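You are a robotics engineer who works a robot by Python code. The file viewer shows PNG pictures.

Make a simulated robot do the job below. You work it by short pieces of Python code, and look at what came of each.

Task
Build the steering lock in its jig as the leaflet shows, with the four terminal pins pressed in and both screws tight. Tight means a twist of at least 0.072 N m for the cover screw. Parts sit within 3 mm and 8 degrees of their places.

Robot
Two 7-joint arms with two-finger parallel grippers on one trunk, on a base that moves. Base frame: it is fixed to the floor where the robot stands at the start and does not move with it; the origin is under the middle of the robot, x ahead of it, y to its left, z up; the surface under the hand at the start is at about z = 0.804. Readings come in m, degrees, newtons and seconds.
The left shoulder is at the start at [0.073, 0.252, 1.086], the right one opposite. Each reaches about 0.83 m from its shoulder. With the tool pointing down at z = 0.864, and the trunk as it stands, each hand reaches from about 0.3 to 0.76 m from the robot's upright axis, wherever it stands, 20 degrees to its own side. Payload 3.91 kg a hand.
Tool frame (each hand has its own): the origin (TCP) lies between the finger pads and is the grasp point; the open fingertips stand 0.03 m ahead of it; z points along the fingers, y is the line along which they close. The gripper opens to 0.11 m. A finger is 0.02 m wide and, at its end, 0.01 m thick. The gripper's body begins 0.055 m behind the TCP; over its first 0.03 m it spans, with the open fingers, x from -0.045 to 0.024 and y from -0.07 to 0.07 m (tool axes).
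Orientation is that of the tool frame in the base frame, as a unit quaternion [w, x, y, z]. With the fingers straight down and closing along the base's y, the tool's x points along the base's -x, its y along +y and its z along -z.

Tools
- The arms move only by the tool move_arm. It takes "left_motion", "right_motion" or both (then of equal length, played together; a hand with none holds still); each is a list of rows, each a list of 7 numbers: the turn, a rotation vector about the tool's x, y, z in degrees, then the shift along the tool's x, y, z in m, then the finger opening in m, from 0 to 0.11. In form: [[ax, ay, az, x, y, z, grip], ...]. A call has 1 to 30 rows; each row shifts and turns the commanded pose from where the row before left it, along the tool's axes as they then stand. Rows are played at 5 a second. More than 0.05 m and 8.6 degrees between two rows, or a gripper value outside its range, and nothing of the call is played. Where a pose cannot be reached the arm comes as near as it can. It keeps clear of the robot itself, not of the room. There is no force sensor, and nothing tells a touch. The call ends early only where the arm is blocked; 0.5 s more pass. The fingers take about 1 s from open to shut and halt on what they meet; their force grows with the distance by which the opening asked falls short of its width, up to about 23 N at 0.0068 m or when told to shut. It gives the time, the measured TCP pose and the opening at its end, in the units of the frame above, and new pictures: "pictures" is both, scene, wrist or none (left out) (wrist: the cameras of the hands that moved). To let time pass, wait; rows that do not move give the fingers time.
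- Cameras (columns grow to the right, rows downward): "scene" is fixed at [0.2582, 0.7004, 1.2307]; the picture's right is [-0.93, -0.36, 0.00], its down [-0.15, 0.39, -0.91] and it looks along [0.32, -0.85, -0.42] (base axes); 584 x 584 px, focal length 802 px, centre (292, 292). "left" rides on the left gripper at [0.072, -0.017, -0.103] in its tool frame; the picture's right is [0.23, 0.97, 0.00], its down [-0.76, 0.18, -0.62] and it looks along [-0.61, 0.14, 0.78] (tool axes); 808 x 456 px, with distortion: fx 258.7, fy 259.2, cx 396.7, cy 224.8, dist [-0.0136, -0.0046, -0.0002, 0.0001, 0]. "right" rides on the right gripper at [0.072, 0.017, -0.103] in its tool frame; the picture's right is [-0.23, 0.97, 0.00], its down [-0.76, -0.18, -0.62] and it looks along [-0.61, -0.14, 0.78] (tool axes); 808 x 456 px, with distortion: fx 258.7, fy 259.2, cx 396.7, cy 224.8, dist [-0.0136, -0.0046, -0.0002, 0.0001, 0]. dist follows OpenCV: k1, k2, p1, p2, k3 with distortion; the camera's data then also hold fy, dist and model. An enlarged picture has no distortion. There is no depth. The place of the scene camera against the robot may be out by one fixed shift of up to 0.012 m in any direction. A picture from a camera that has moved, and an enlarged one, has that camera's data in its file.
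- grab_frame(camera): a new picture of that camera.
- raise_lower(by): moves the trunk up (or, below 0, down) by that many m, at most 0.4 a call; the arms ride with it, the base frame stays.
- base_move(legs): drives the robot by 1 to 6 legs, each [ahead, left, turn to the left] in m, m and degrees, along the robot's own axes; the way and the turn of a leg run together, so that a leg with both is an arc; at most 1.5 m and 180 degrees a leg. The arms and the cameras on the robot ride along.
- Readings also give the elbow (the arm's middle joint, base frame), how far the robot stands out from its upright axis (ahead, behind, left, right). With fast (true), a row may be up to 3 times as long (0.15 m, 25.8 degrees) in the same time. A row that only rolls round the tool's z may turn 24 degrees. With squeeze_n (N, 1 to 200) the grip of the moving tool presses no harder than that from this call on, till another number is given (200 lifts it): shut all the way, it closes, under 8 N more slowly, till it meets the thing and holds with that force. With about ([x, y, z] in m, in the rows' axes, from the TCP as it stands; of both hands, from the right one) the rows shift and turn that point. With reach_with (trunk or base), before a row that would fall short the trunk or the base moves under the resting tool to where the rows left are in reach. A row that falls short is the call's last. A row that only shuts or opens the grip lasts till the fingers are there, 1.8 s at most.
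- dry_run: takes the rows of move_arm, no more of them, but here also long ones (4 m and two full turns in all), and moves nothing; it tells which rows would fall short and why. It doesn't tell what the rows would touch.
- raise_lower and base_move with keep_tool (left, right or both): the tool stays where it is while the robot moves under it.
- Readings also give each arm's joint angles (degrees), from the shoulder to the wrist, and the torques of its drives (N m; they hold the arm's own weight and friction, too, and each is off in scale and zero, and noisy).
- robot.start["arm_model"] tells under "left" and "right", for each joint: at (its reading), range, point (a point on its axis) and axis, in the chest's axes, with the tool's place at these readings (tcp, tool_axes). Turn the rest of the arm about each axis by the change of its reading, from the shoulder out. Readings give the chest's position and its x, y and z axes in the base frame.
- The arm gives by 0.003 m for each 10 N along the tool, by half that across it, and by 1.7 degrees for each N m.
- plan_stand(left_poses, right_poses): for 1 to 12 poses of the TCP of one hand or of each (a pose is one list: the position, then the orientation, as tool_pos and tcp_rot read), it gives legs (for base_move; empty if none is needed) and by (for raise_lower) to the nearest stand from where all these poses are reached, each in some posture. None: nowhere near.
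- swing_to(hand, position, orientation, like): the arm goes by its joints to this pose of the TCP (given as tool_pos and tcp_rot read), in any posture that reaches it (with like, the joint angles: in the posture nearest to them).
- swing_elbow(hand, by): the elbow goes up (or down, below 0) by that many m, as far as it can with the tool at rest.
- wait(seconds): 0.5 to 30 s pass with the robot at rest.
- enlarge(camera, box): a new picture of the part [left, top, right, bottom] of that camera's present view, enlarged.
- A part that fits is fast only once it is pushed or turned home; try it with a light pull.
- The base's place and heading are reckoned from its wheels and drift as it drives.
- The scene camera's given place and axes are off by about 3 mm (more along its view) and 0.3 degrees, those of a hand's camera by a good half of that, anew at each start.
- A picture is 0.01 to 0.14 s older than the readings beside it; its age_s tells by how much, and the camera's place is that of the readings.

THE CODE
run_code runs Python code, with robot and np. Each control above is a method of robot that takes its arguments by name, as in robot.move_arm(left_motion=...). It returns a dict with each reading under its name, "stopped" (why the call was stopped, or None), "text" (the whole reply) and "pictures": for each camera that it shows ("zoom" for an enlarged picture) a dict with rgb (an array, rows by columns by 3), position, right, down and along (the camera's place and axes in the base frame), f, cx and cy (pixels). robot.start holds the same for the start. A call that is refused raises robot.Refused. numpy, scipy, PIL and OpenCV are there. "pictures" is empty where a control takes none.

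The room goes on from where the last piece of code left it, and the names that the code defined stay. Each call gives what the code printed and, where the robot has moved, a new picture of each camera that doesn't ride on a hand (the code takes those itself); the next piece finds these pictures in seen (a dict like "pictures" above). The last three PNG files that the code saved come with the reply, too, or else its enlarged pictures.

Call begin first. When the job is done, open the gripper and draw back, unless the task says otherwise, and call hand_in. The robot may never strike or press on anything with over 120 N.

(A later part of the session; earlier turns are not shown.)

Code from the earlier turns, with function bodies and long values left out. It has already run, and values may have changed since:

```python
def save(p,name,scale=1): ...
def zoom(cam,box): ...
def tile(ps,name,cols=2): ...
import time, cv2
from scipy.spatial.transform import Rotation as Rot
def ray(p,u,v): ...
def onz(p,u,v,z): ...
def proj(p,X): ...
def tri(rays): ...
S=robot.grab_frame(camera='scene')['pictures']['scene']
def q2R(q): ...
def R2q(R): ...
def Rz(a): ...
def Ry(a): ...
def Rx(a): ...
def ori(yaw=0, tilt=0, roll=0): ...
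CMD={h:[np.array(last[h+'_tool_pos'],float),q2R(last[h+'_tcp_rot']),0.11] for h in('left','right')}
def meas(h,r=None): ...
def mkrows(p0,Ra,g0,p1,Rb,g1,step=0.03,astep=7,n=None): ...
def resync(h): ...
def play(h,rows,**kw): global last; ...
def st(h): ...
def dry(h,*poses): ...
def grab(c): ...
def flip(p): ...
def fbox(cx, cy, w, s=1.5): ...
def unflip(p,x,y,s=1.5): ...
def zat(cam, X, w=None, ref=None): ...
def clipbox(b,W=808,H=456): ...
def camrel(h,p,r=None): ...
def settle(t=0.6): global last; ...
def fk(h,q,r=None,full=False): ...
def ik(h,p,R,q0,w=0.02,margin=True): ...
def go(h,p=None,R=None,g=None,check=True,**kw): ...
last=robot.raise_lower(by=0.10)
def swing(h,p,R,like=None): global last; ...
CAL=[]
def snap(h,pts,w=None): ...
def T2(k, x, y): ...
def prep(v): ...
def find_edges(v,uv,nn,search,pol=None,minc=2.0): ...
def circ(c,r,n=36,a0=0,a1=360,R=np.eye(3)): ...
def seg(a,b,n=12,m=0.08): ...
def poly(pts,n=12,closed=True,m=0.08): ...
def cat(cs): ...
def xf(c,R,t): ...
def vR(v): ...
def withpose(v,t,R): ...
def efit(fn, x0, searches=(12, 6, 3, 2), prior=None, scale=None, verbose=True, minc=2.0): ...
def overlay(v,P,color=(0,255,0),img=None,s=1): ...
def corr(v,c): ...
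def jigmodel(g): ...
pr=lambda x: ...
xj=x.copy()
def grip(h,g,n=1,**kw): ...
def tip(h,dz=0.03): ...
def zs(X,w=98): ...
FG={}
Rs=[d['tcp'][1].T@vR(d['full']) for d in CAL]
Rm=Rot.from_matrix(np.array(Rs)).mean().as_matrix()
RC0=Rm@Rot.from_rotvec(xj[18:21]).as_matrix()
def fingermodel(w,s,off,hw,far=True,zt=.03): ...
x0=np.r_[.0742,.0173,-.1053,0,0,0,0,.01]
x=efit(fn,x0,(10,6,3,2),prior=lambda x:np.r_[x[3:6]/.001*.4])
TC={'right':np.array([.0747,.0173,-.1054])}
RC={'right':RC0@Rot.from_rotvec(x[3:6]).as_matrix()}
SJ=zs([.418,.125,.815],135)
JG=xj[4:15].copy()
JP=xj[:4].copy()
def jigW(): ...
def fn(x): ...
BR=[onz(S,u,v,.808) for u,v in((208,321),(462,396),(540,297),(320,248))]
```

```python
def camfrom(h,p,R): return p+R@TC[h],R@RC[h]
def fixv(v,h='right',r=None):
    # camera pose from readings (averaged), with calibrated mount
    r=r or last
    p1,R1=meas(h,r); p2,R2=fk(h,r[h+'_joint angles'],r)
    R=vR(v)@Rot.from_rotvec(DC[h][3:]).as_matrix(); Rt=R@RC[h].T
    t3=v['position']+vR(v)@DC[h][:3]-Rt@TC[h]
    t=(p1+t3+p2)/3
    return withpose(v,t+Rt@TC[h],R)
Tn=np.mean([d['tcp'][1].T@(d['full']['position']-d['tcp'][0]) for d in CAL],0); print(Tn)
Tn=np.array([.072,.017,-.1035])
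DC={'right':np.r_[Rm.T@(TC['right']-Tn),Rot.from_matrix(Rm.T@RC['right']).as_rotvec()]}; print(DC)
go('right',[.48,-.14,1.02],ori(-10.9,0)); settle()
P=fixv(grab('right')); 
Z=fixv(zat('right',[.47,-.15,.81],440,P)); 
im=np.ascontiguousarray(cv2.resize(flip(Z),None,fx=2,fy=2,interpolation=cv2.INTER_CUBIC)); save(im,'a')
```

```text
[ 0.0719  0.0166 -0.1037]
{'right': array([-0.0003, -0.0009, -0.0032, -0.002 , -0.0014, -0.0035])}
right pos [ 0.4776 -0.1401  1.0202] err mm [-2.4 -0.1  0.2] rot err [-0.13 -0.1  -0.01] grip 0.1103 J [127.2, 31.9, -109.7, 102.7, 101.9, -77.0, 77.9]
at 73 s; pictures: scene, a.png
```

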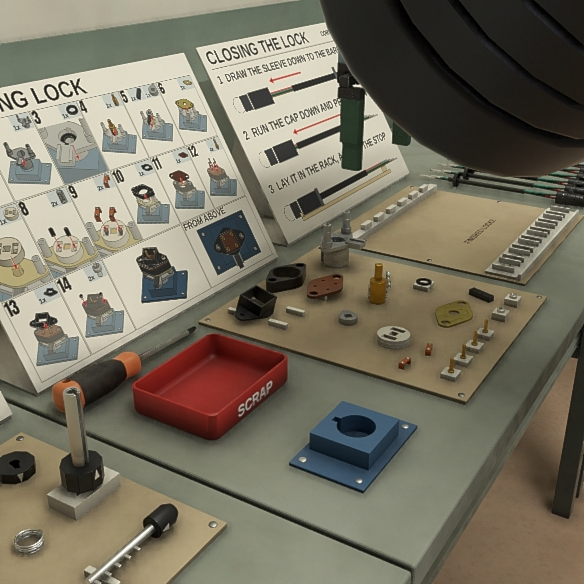

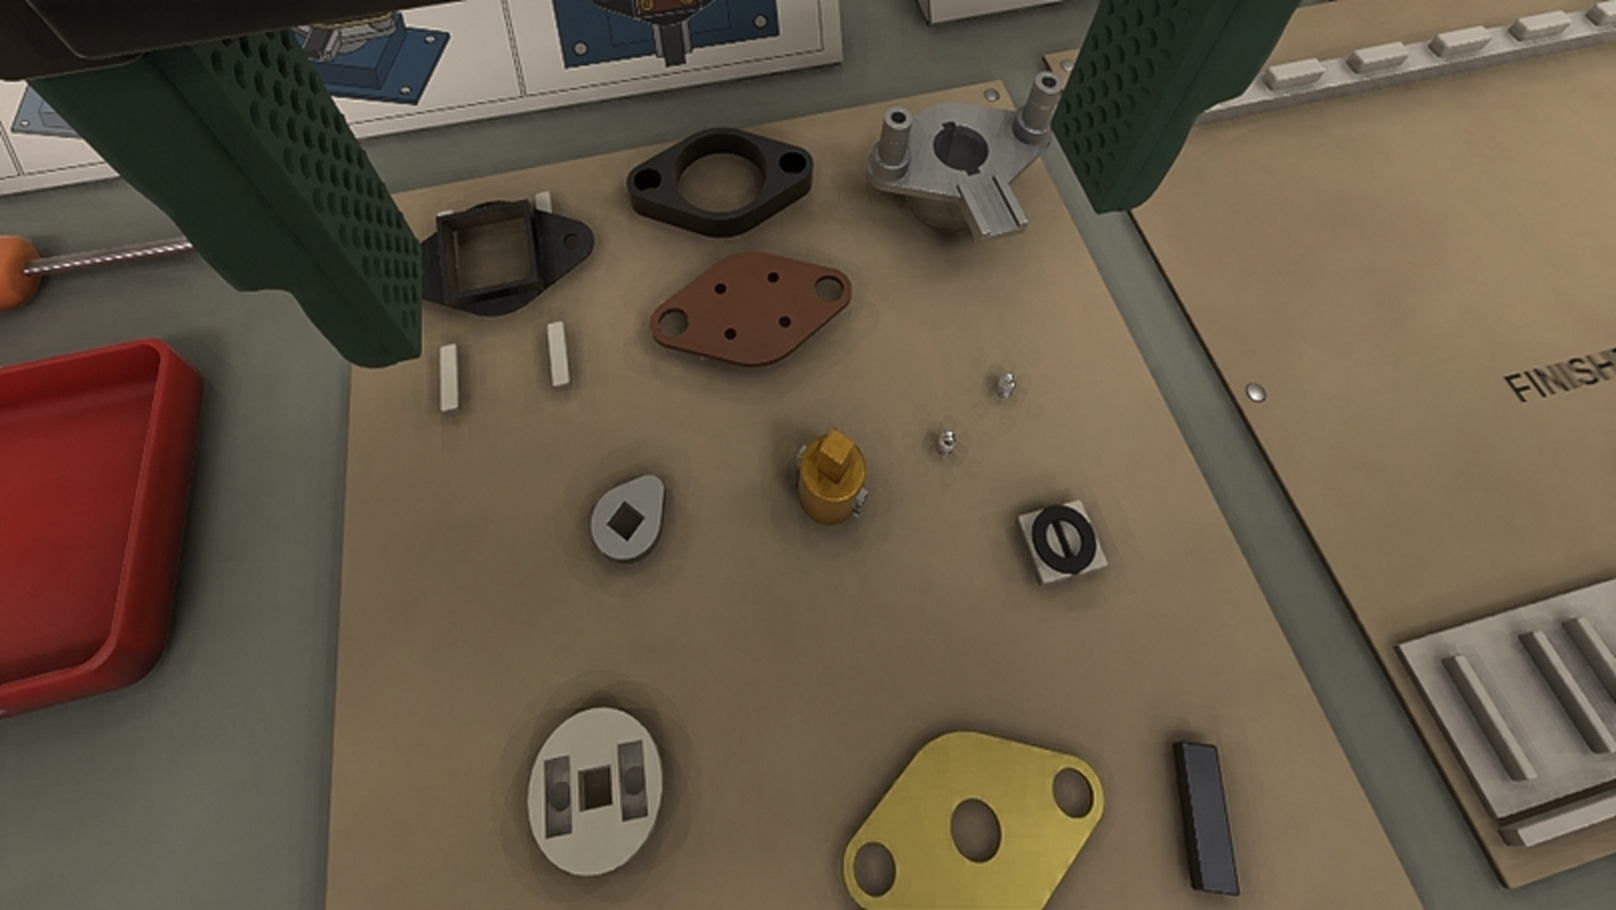

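```python
def fz(v,x,y,z,s=2): return onz(v,*unflip(v,x,y,s),z)
PT=dict(housing=fz(Z,960,148,.84),spacer=fz(Z,720,172,.822),brown=fz(Z,751,305,.816),cover=fz(Z,492,258,.82),cam=fz(Z,627,521,.815),cyl=fz(Z,833,470,.835),sp1=fz(Z,947,441,.813),sp2=fz(Z,1006,384,.813),ring=fz(Z,1063,539,.815),rotor=fz(Z,595,788,.818),yel=fz(Z,975,830,.81),bolt=fz(Z,1207,816,.815))
for n,(u,v,z) in dict(br1=(404,361,.812),br2=(429,348,.812),pin1=(451,370,.815),pin2=(463,355,.815),pin3=(474,343,.815),pin4=(484,332,.815),sc1=(501,311,.818),sc2=(513,297,.818)).items(): PT[n]=onz(S,u,v,z)
for i,b in enumerate(BR): PT['r%d'%i]=b
PT['jig']=np.array([.418,.125,.815])
for n in PT: print(n,PT[n])
def visible(P,X,m=25):
    u,v=proj(P,X)
    if (X-P['position'])@P['along']<0.05: return False
    return m<u<808-m and 12<v<(255+ (u-404)*(-0.13) if P.get('h','right')=='right' else 255+(u-404)*.13)
SUR=[]
def survey(p,o,names=None,maxd=.45):
    go('right',p,ori(*o),v=False); settle(0.8)
    P0=grab('right'); P=fixv(P0); d=dict(P=P,r=last,z={},cmd=(CMD['right'][0].copy(),CMD['right'][1].copy()))
    for n,X in PT.items():
        if names and n not in names: continue
        dist=np.linalg.norm(X-P['position'])
        if visible(P,X) and dist<maxd and (dist<.3 or n=='jig' or n[0]=='r' and len(n)==2):
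            big=n in('housing','spacer','brown','cover','yel','jig')
            w=max(135,0.14*258/dist) if big else 135
            d['z'][n]=fixv(zat('right',X,w,P))
    SUR.append(d); print(len(SUR)-1,list(d['z']))
t0=time.time()
survey([.42,-.10,1.08],(-11,0),maxd=.6)
survey([.36,-.02,0.96],(-11,0))
survey([.34,-.18,0.93],(-11,0))
survey([.44,-.16,0.93],(-11,0))
print(time.time()-t0)
```

```text
housing [ 0.5598 -0.2576  0.84  ]
spacer [ 0.598  -0.1743  0.822 ]
brown [ 0.5439 -0.164   0.816 ]
cover [ 0.5985 -0.0831  0.82  ]
cam [ 0.4932 -0.0995  0.815 ]
cyl [ 0.4759 -0.1618  0.835 ]
sp1 [ 0.4738 -0.2048  0.813 ]
sp2 [ 0.4821 -0.2336  0.813 ]
ring [ 0.4329 -0.2216  0.815 ]
rotor [ 0.4331 -0.0705  0.818 ]
yel [ 0.3837 -0.1595  0.81  ]
bolt [ 0.3613 -0.2164  0.815 ]
br1 [ 0.4099 -0.0279  0.812 ]
br2 [ 0.3913 -0.0653  0.812 ]
pin1 [ 0.3595 -0.0217  0.815 ]
pin2 [ 0.3535 -0.0574  0.815 ]
pin3 [ 0.347  -0.0884  0.815 ]
pin4 [ 0.3408 -0.1183  0.815 ]
sc1 [ 0.3297 -0.1729  0.818 ]
sc2 [ 0.3213 -0.2174  0.818 ]
r0 [ 0.6472 -0.0455  0.808 ]
r1 [0.3417 0.0126 0.808 ]
r2 [ 0.2916 -0.2515  0.808 ]
r3 [ 0.6005 -0.3101  0.808 ]
jig [0.418 0.125 0.815]
0 ['r0', 'r2', 'r3']
1 ['rotor', 'br1', 'br2', 'pin1', 'pin2', 'pin3', 'pin4', 'r1', 'r2', 'jig']
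2 ['ring', 'rotor', 'yel', 'bolt', 'br1', 'br2', 'pin1', 'pin2', 'pin3', 'pin4', 'sc1', 'sc2', 'r1', 'r2']
3 ['brown', 'cam', 'cyl', 'sp1', 'sp2', 'ring', 'rotor', 'yel', 'bolt']
52.904486656188965
at 82 s; pictures: scene, 234_zoom.png, 235_zoom.png, 236_zoom.png
```

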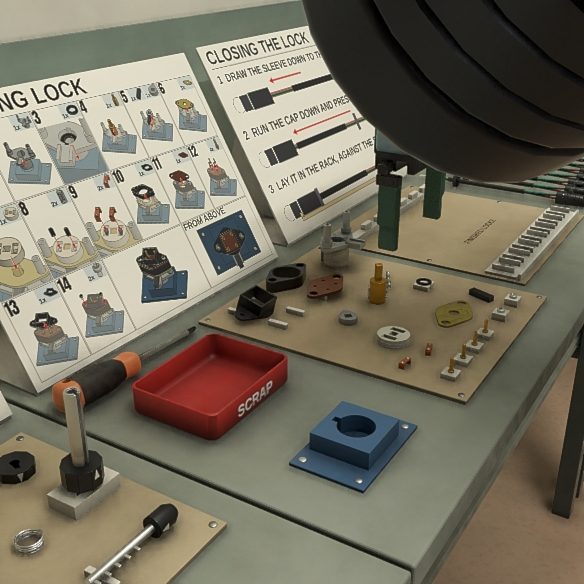

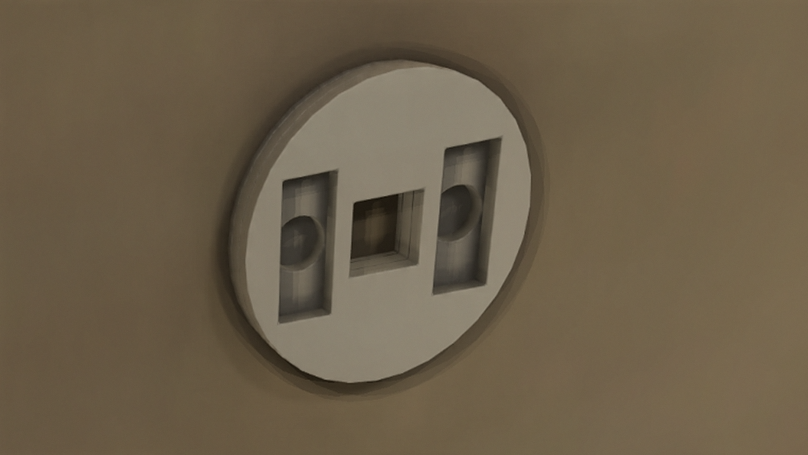

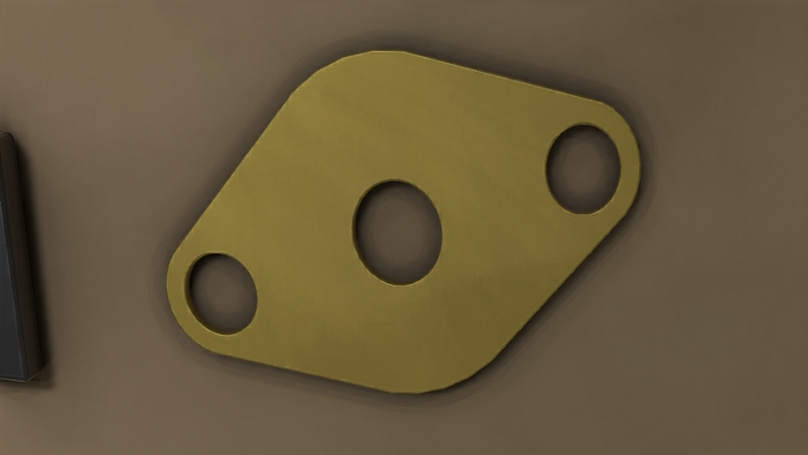

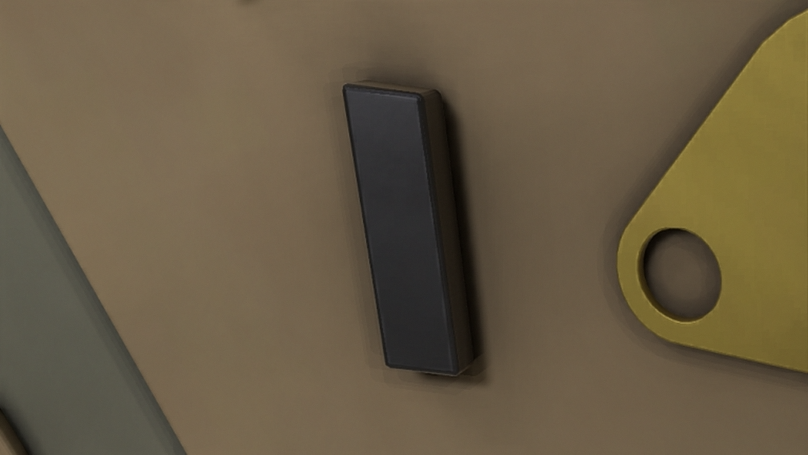

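```python
t0=time.time()
survey([.55,-.24,0.94],(-11,0))
survey([.57,-.12,0.93],(-11,0))
survey([.56,-.14,0.93],(-80,0))
survey([.55,-.20,0.94],(60,0))
survey([.45,-.17,0.93],(60,0))
survey([.45,-.14,0.93],(-75,0))
survey([.37,-.12,0.92],(75,0),maxd=.5)
survey([.40,0.0,1.02],(40,0),maxd=.5)
print(time.time()-t0)
tile([flip(d['z']['housing']) for d in SUR if 'housing' in d['z']][:6],'a')
tile([flip(d['z']['cover']) for d in SUR if 'cover' in d['z']][:6],'b')
```

```text
4 ['housing', 'spacer', 'brown', 'cover', 'sp2', 'pin4', 'r0', 'r3']
5 ['housing', 'spacer', 'brown', 'cover', 'cam', 'cyl', 'sp1', 'sp2', 'pin1', 'r0', 'r2', 'r3']
6 ['housing', 'spacer', 'brown', 'cover', 'cam', 'cyl', 'sp1', 'sp2', 'rotor', 'br2', 'r2']
7 ['housing', 'spacer', 'brown', 'cam', 'cyl', 'sp1', 'sp2', 'r1', 'r3']
8 ['housing', 'brown', 'cam', 'cyl', 'sp1', 'sp2', 'ring', 'rotor', 'yel', 'br2', 'pin2', 'pin3', 'pin4', 'r1', 'r3']
9 ['spacer', 'brown', 'cover', 'cam', 'cyl', 'sp1', 'sp2', 'ring', 'rotor', 'yel', 'bolt', 'br2', 'pin3', 'pin4', 'sc1', 'sc2', 'r2']
10 ['brown', 'cam', 'cyl', 'sp1', 'sp2', 'ring', 'rotor', 'yel', 'br1', 'br2', 'pin1', 'pin2', 'pin3', 'pin4', 'sc1', 'r1']
11 ['r0', 'r1', 'r3', 'jig']
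141.0418357849121
at 109 s; pictures: scene, a.png, b.png
```

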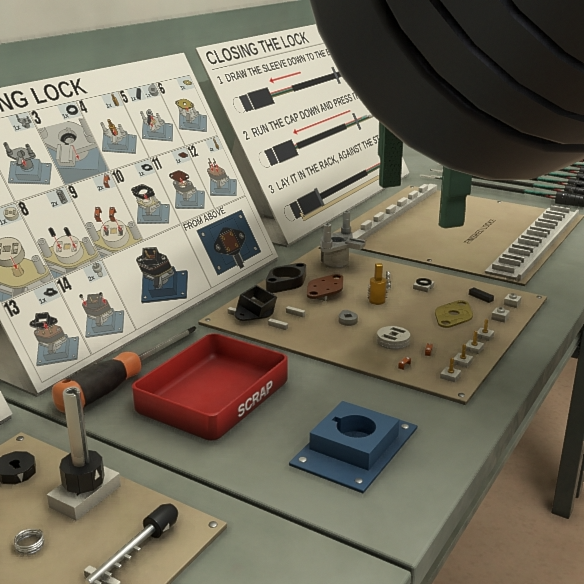

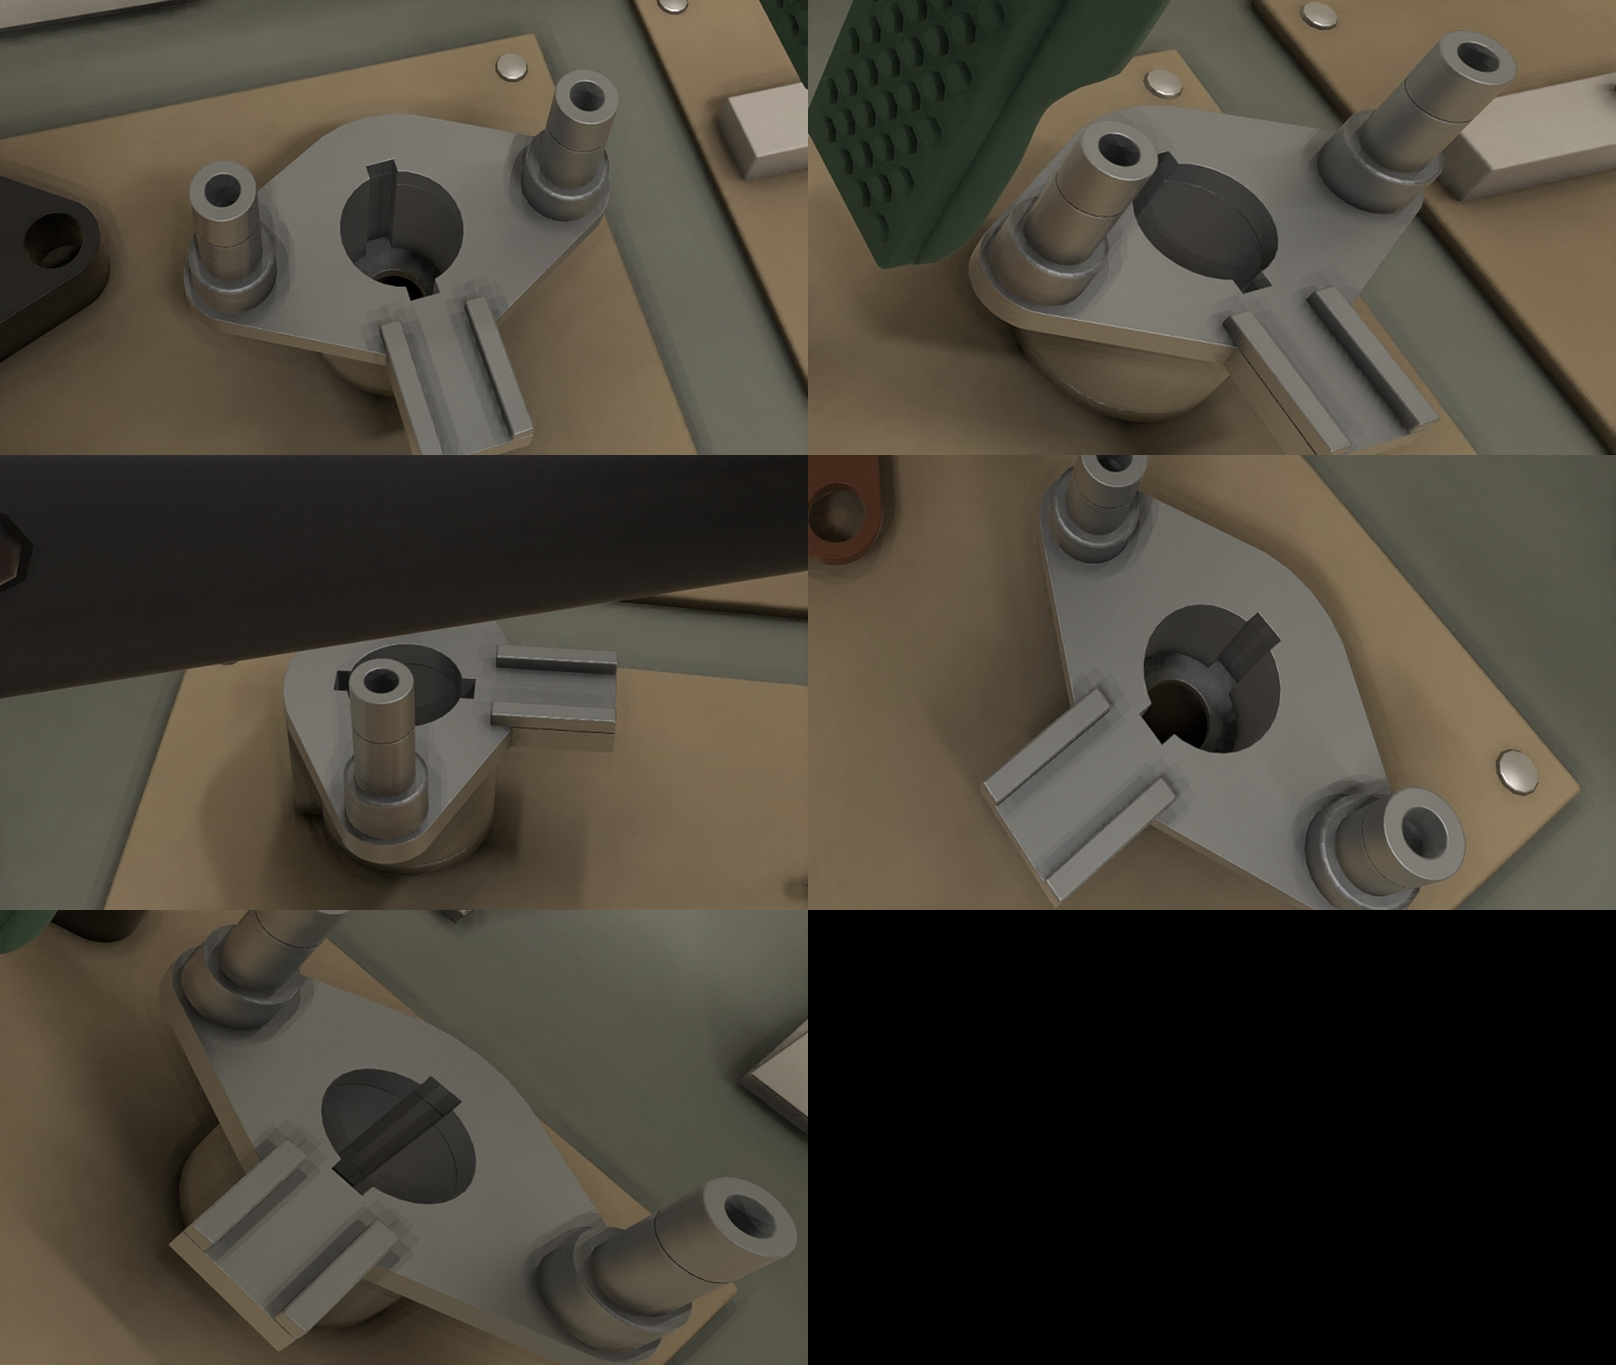

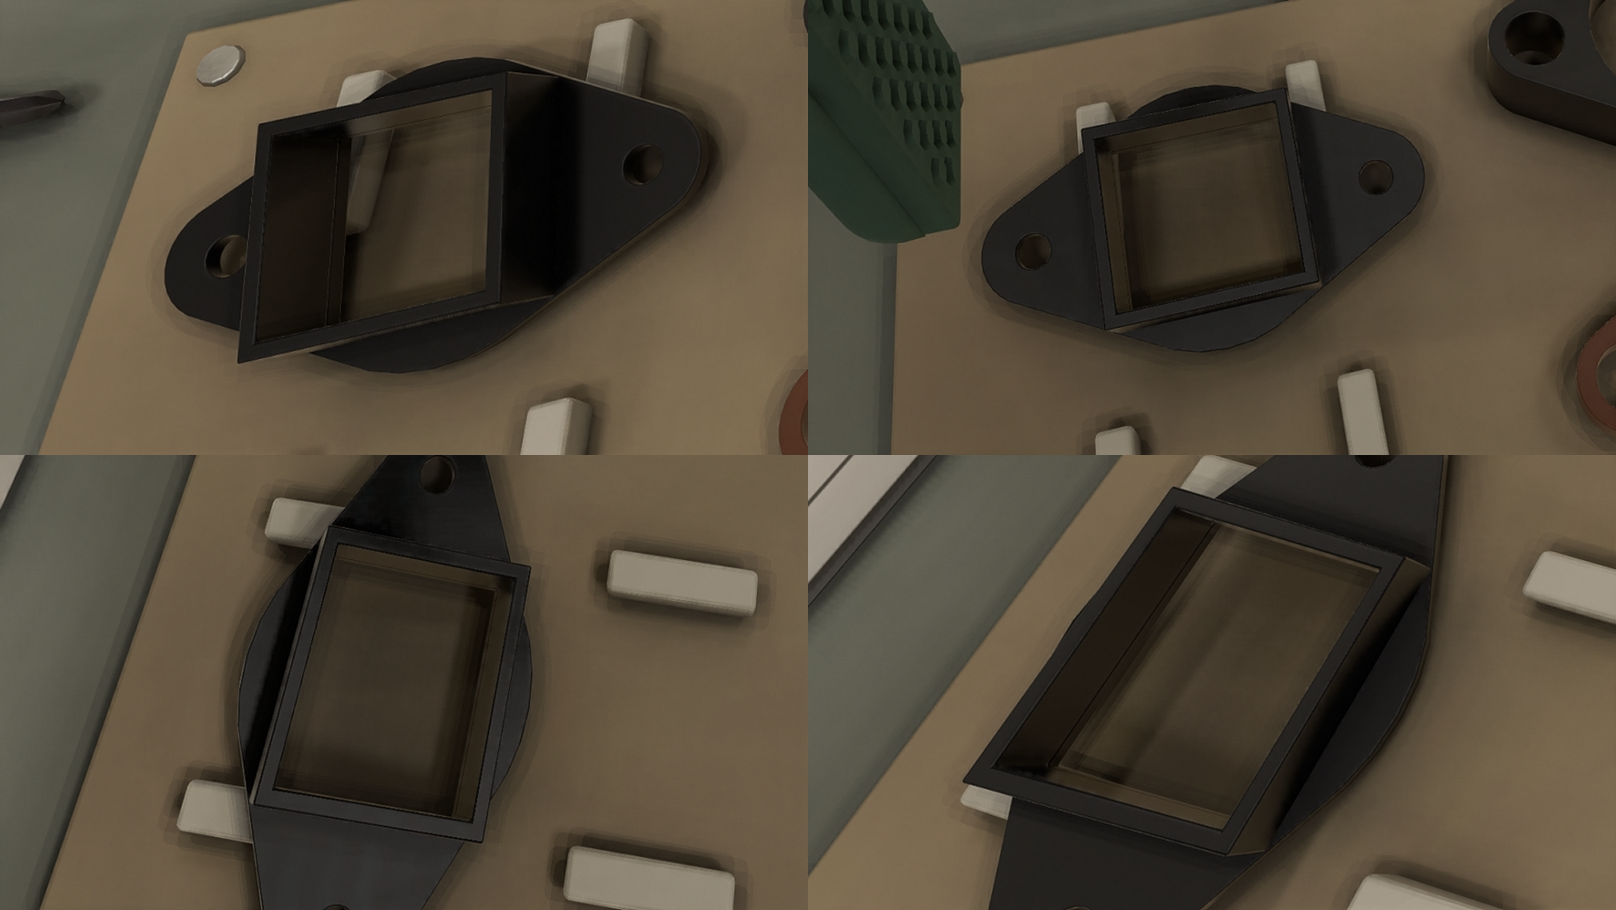

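```python
def crop(v,X,half=110,s=1,fl=True):
    u,w=proj(v,np.array(X)); im=v['rgb']
    M=np.array([[s,0,half*s-u*s+.5*s-.5],[0,s,half*s-w*s+.5*s-.5]])
    o=cv2.warpAffine(im,M,(int(2*half*s),int(2*half*s)),flags=cv2.INTER_CUBIC)
    return o[::-1,::-1] if fl else o
def views(n): return [(i,d['z'][n]) for i,d in enumerate(SUR) if n in d['z']]
def lab(im,t):
    im=np.ascontiguousarray(im); cv2.putText(im,str(t),(3,16),cv2.FONT_HERSHEY_SIMPLEX,.55,(255,255,0),1,cv2.LINE_AA); return im
ims=[]
for n in ('cyl','cam','ring','sp1'):
    vs=views(n)[:6]
    ims+=[lab(crop(v,PT[n],135),(n,i)) for i,v in vs]+[np.zeros((270,270,3),np.uint8)]*(6-len(vs))
tile(ims,'a',6)
ims=[]
for n in ('br1','br2','pin3','sc1'):
    vs=views(n)[:6]
    ims+=[lab(crop(v,PT[n],135),(n,i)) for i,v in vs]+[np.zeros((270,270,3),np.uint8)]*(6-len(vs))
tile(ims,'b',6)
```

```text
at 109 s; pictures: a.png, b.png
```

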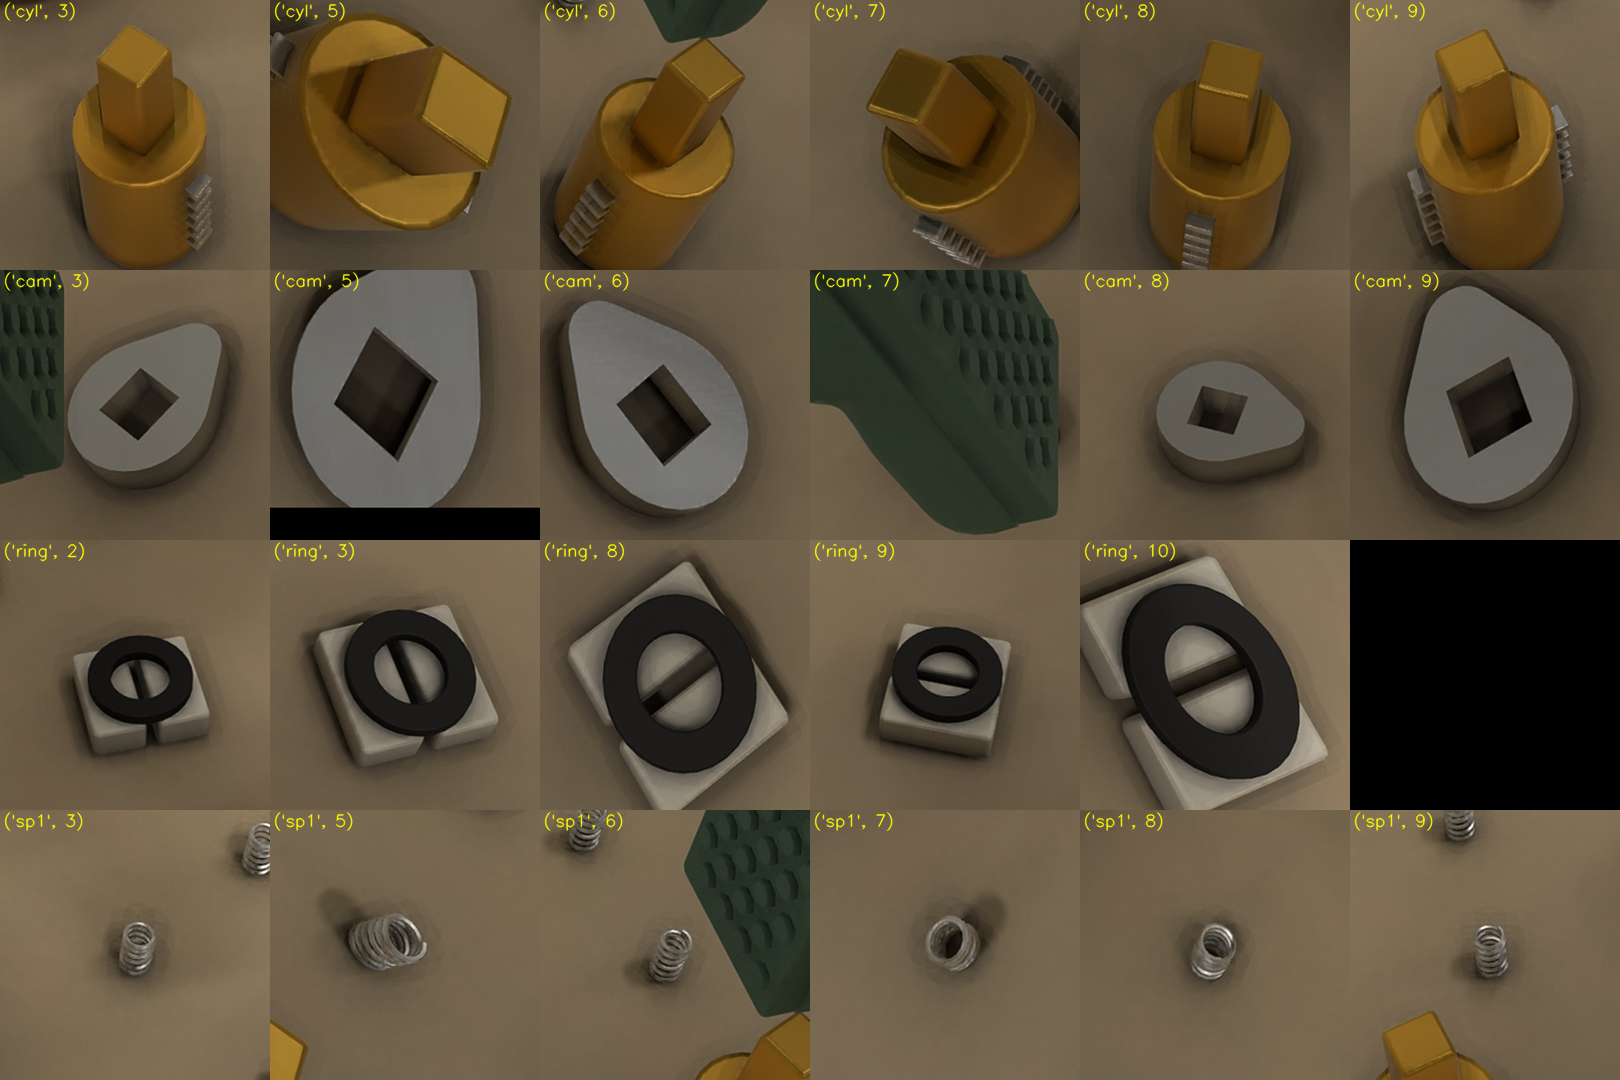

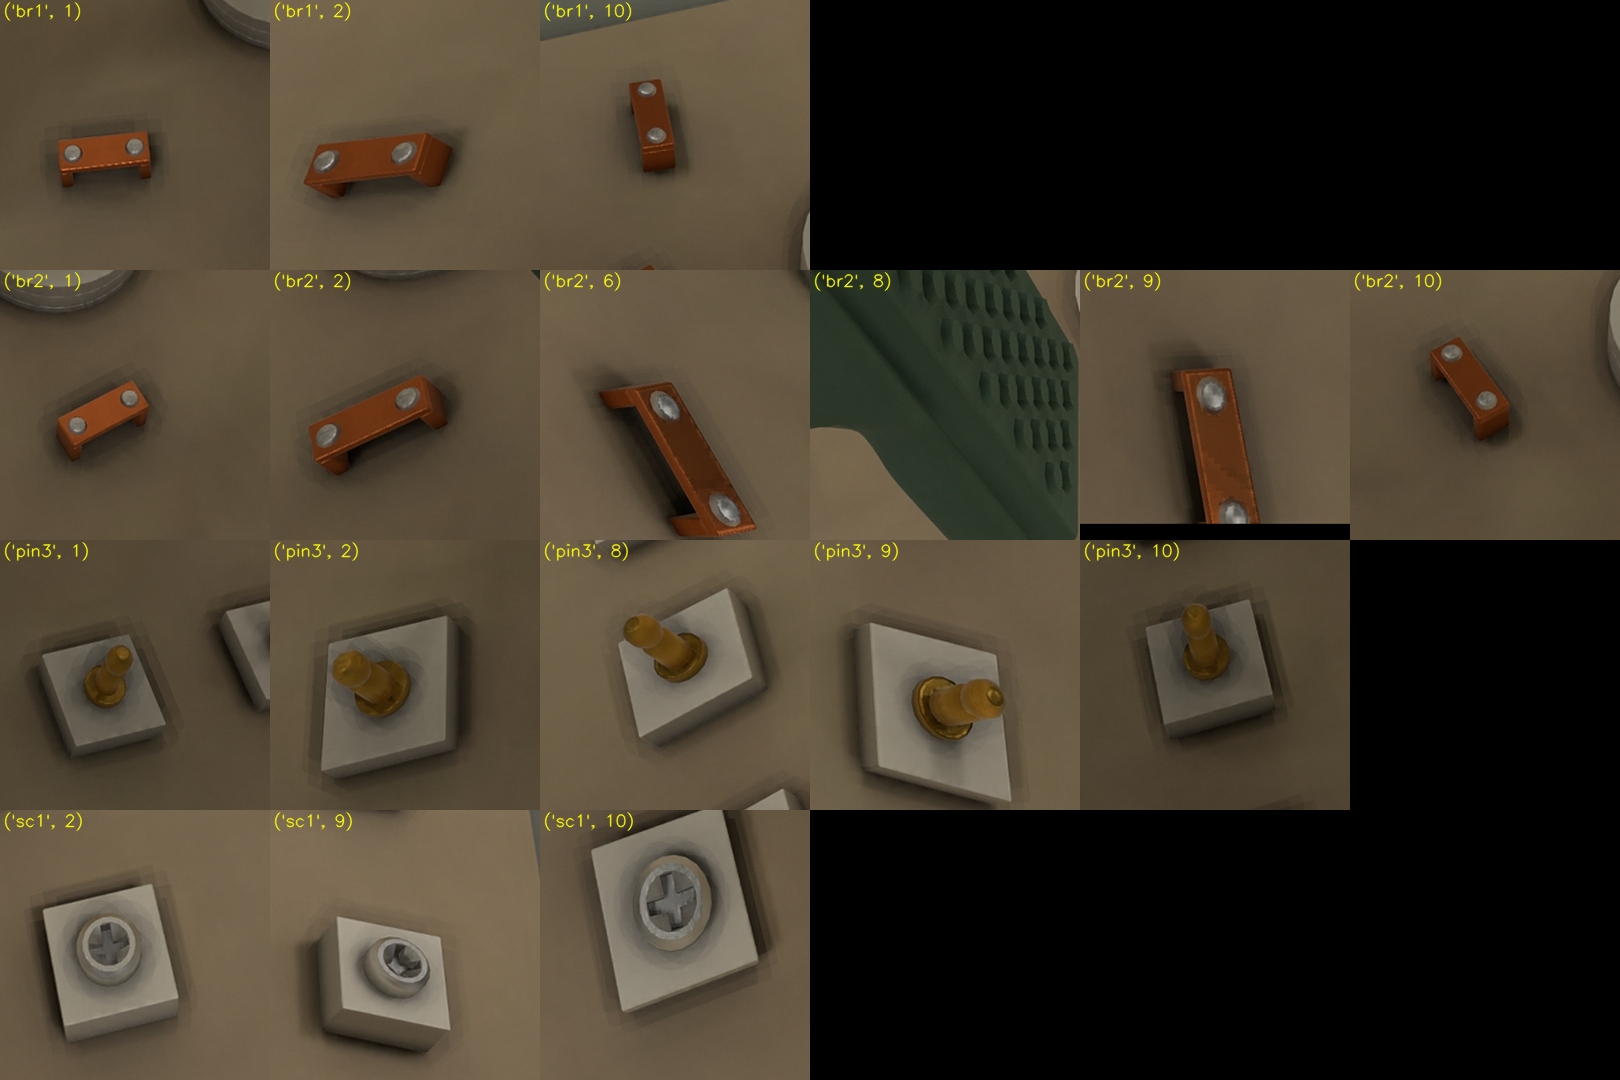

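```python
def ortho(v,c,half=.04,ppm=5000,yaw=-10.9,gridmm=10,Rp=None,gain=1.0):
    n=int(2*half*ppm); R=Rz(yaw) if Rp is None else Rp
    a=(np.arange(n)+.5)/ppm-half
    Y,X=np.meshgrid(-a,-a)   # up=+x, left=+y
    P=np.stack([X,Y,0*X],-1).reshape(-1,3)@R.T+np.array(c)
    uv=proj(v,P).reshape(n,n,2).astype(np.float32)-.5
    im=cv2.remap(v['rgb'],uv[...,0],uv[...,1],cv2.INTER_CUBIC)
    im=np.clip(im.astype(float)*gain,0,255).astype(np.uint8)
    if gridmm:
        g=im.copy(); k=int(half*1000//gridmm)
        for i in range(-k,k+1):
            q=int(round(n/2+i*gridmm*ppm/1000-.5)); col=(255,0,0) if i==0 else (0,255,255)
            cv2.line(g,(q,0),(q,n),col,1); cv2.line(g,(0,q),(n,q),col,1)
        im=cv2.addWeighted(g,.35,im,.65,0)
    return im
ims=[]
for n,ids in (('housing',(4,7)),('spacer',(5,6)),('brown',(4,6)),('yel',(3,8)),('rotor',(3,9)),('cam',(3,6))):
    for i in ids: ims.append(lab(ortho(SUR[i]['z'][n],PT[n],gain=1.3),(n,i)))
tile(ims,'a',4)
```

```text
at 109 s; pictures: a.png
```

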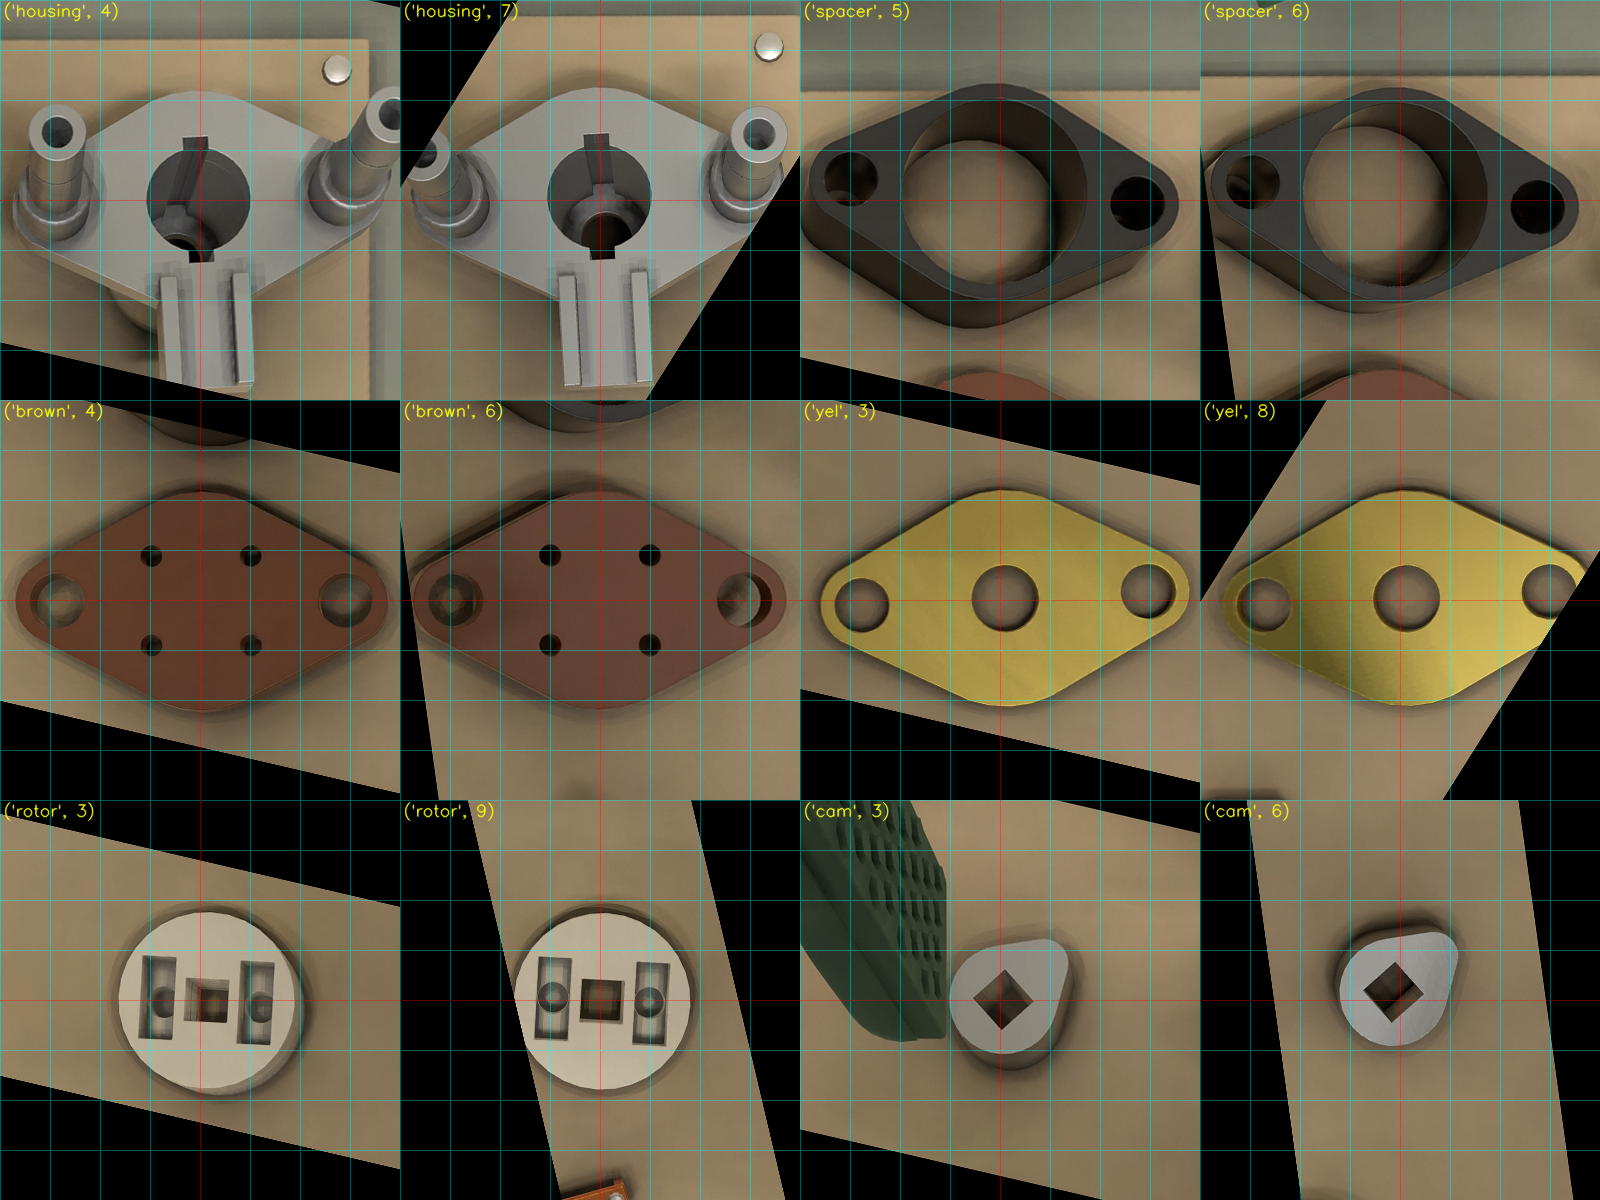

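```python
mm=1e-3
def hull2(R,Re,d,z=0,n=8):
    # lozenge: centre circle R, end circles Re at y=+-d
    al=np.degrees(np.arcsin((R-Re)/d)); cs=[]
    cs+=[circ((0,0,z),R,n,-al,al),circ((0,0,z),R,n,180-al,180+al),circ((0,d,z),Re,n,al,180-al),circ((0,-d,z),Re,n,180+al,360-al)]
    c,s=np.cos(np.radians(al)),np.sin(np.radians(al))
    for sx in(1,-1):
        for sy in(1,-1): cs.append(seg((sx*R*c,sy*R*s,z),(sx*Re*c,sy*(d+Re*s),z),n))
    return cs
def rect(cx,cy,hx,hy,z=0,n=6,m=.15): return poly([(cx+hx,cy+hy,z),(cx+hx,cy-hy,z),(cx-hx,cy-hy,z),(cx-hx,cy+hy,z)],n,True,m)
def m_yel(g): R,Re,d,rh,r0=g; return cat(hull2(R,Re,d)+[circ((0,s*d,0),rh,20) for s in(1,-1)]+[circ((0,0,0),r0,24)])
def m_brown(g): R,Re,d,rh,px,py,rp=g; return cat(hull2(R,Re,d)+[circ((0,s*d,0),rh,20) for s in(1,-1)]+[circ((a*px,b*py,0),rp,12) for a in(1,-1) for b in(1,-1)])
def m_rotor(g): R,sq,py,hx,hy=g; return cat([circ((0,0,0),R,40)]+rect(0,0,sq,sq)+rect(0,py,hx,hy)+rect(0,-py,hx,hy))
def m_cam(g):
    R,Re,d,sq=g; al=np.degrees(np.arccos((R-Re)/d)); c,s=np.cos(np.radians(al)),np.sin(np.radians(al))
    return cat([circ((0,0,0),R,24,al,360-al),circ((d,0,0),Re,8,-al,al)]+[seg((R*c,k*R*s,0),(d+Re*c,k*Re*s,0),5) for k in(1,-1)]+rect(0,0,sq,sq))
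def m_house(g):
    R,Re,d,rb,gw,ge,hp,rp,ri=g
    h=hull2(R,Re,d)
    cs=[h[0]]+h[4:]+[circ((0,0,0),rb,12,20,160),circ((0,0,0),rb,12,200,340)]
    for s in(1,-1): cs+=poly([(s*rb,gw,0),(s*ge,gw,0),(s*ge,-gw,0),(s*rb,-gw,0)],3,False,.25)+[circ((0,s*d,hp),rp,20),circ((0,s*d,hp),ri,14)]
    return cat(cs)
def m_ring(g): return cat([circ((0,0,0),g[0],30),circ((0,0,0),g[1],24)])
def m_block(g): return cat(rect(0,0,g[0],g[0],n=8))
def m_rivet(g): return circ((0,0,0),g[0],18)
B=Rz(-10.9)
def pp(n,dx,dy,z,yaw): 
    p=PT[n]+B@[dx*mm,dy*mm,0]; return np.array([p[0],p[1],z,-10.9+yaw])
OB=dict(
 yel=[m_yel,pp('yel',.5,-1,.810,2.7),np.array([21.6,8,28.7,5.3,6.6])*mm],
 brown=[m_brown,pp('brown',0,0,.816,0),np.array([21.7,8,28.8,5.3,9,10,2.1])*mm],
 spacer=[m_yel,pp('spacer',1.3,1,.822,-4.8),np.array([21.6,8,28.7,5.3,18.5])*mm],
 rotor=[m_rotor,pp('rotor',0,-1,.818,-2.8),np.array([17.6,4.2,10,8.2,3.3])*mm],
 cam=[m_cam,pp('cam',1,.2,.815,-48),np.array([10.8,4.5,11.5,4.2])*mm],
 housing=[m_house,pp('housing',.4,0,.840,2),np.array([21.6,8,28.7,10.3,2.5,12.5,30,5,2.5])*mm],
 ring=[m_ring,pp('ring',0,0,.815,0),np.array([9.5,5.5])*mm],
 jig=[jigmodel,np.array([JP[0],JP[1],JP[3],JP[2]]),JG.copy()])
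def obW(n,pose=None,g=None):
    f,p,gg=OB[n]; p=p if pose is None else pose
    return xf(f(gg if g is None else g),Rz(p[3]),p[:3])
def fitob(n,vs,searches=(14,9,5,3),dims=True,per=0.0006):
    f,p,g=OB[n]; k=len(g)
    for v in vs: prep(v)
    def fn(x):
        P,T=obW(n,x[:4],x[4:4+k]); return [(withpose(v,v['position']+x[4+k+3*i:7+k+3*i],vR(v)),P,T) for i,v in enumerate(vs)]
    x=efit(fn,np.r_[p,g,np.zeros(3*len(vs))],searches,prior=lambda x:np.r_[(x[4:4+k]-g)/(.002 if dims else 1e-6),x[4+k:]/per,(x[3]-p[3])/10]*.5)
    OB[n][1]=x[:4];OB[n][2]=x[4:4+k]; print(n,x[:4],(x[4:4+k]*1000).round(2))
    return fn(x)
ims=[]
for n,ids in (('yel',(2,3,8,9,10)),('brown',(3,4,5,6,7,8,9)),('spacer',(4,5,6,7)),('rotor',(1,2,3,9,10)),('cam',(3,5,6,8,9)),('housing',(4,5,7,8)),('ring',(2,3,8,9,10))):
    o=fitob(n,[SUR[i]['z'][n] for i in ids])
    for v,P,T in o[:3]:
        ims.append(overlay(v,P)[::-1,::-1][20:-20,130:-130])
tile(ims[:9],'a',3); tile(ims[9:18],'b',3)
```

```text
fit n 627 med 0.21 inl 0.95
yel [ 0.3831 -0.1604  0.8089 -8.0942] [21.65  8.29 28.74  5.45  6.65]
fit n 1051 med 0.19 inl 0.94
brown [  0.544   -0.1643   0.8158 -10.8023] [21.81  8.41 28.89  5.46  8.98  9.97  2.15]
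fit n 504 med 0.18 inl 0.94
spacer [  0.6     -0.1746   0.8196 -15.8097] [21.79  8.39 28.92  5.42 18.65]
fit n 496 med 0.1 inl 0.99
rotor [  0.4328  -0.0707   0.8158 -13.9406] [17.78  4.37  9.93  8.39  3.41]
code29:16: RuntimeWarning: invalid value encountered in arccos
  R,Re,d,sq=g; al=np.degrees(np.arccos((R-Re)/d)); c,s=np.cos(np.radians(al)),np.sin(np.radians(al))
fit n 345 med 0.11 inl 1.0
cam [  0.4941  -0.0993   0.8126 -59.2266] [10.91  5.01 10.89  4.36]
fit n 556 med 0.13 inl 0.96
housing [ 0.5609 -0.2578  0.8385 -7.8565] [21.96  8.45 29.12 10.47  2.54 12.66 29.92  4.89  2.68]
fit n 286 med 0.77 inl 0.5
ring [  0.4327  -0.2224   0.8141 -10.8911] [10.06  5.1 ]
at 109 s; pictures: a.png, b.png
```

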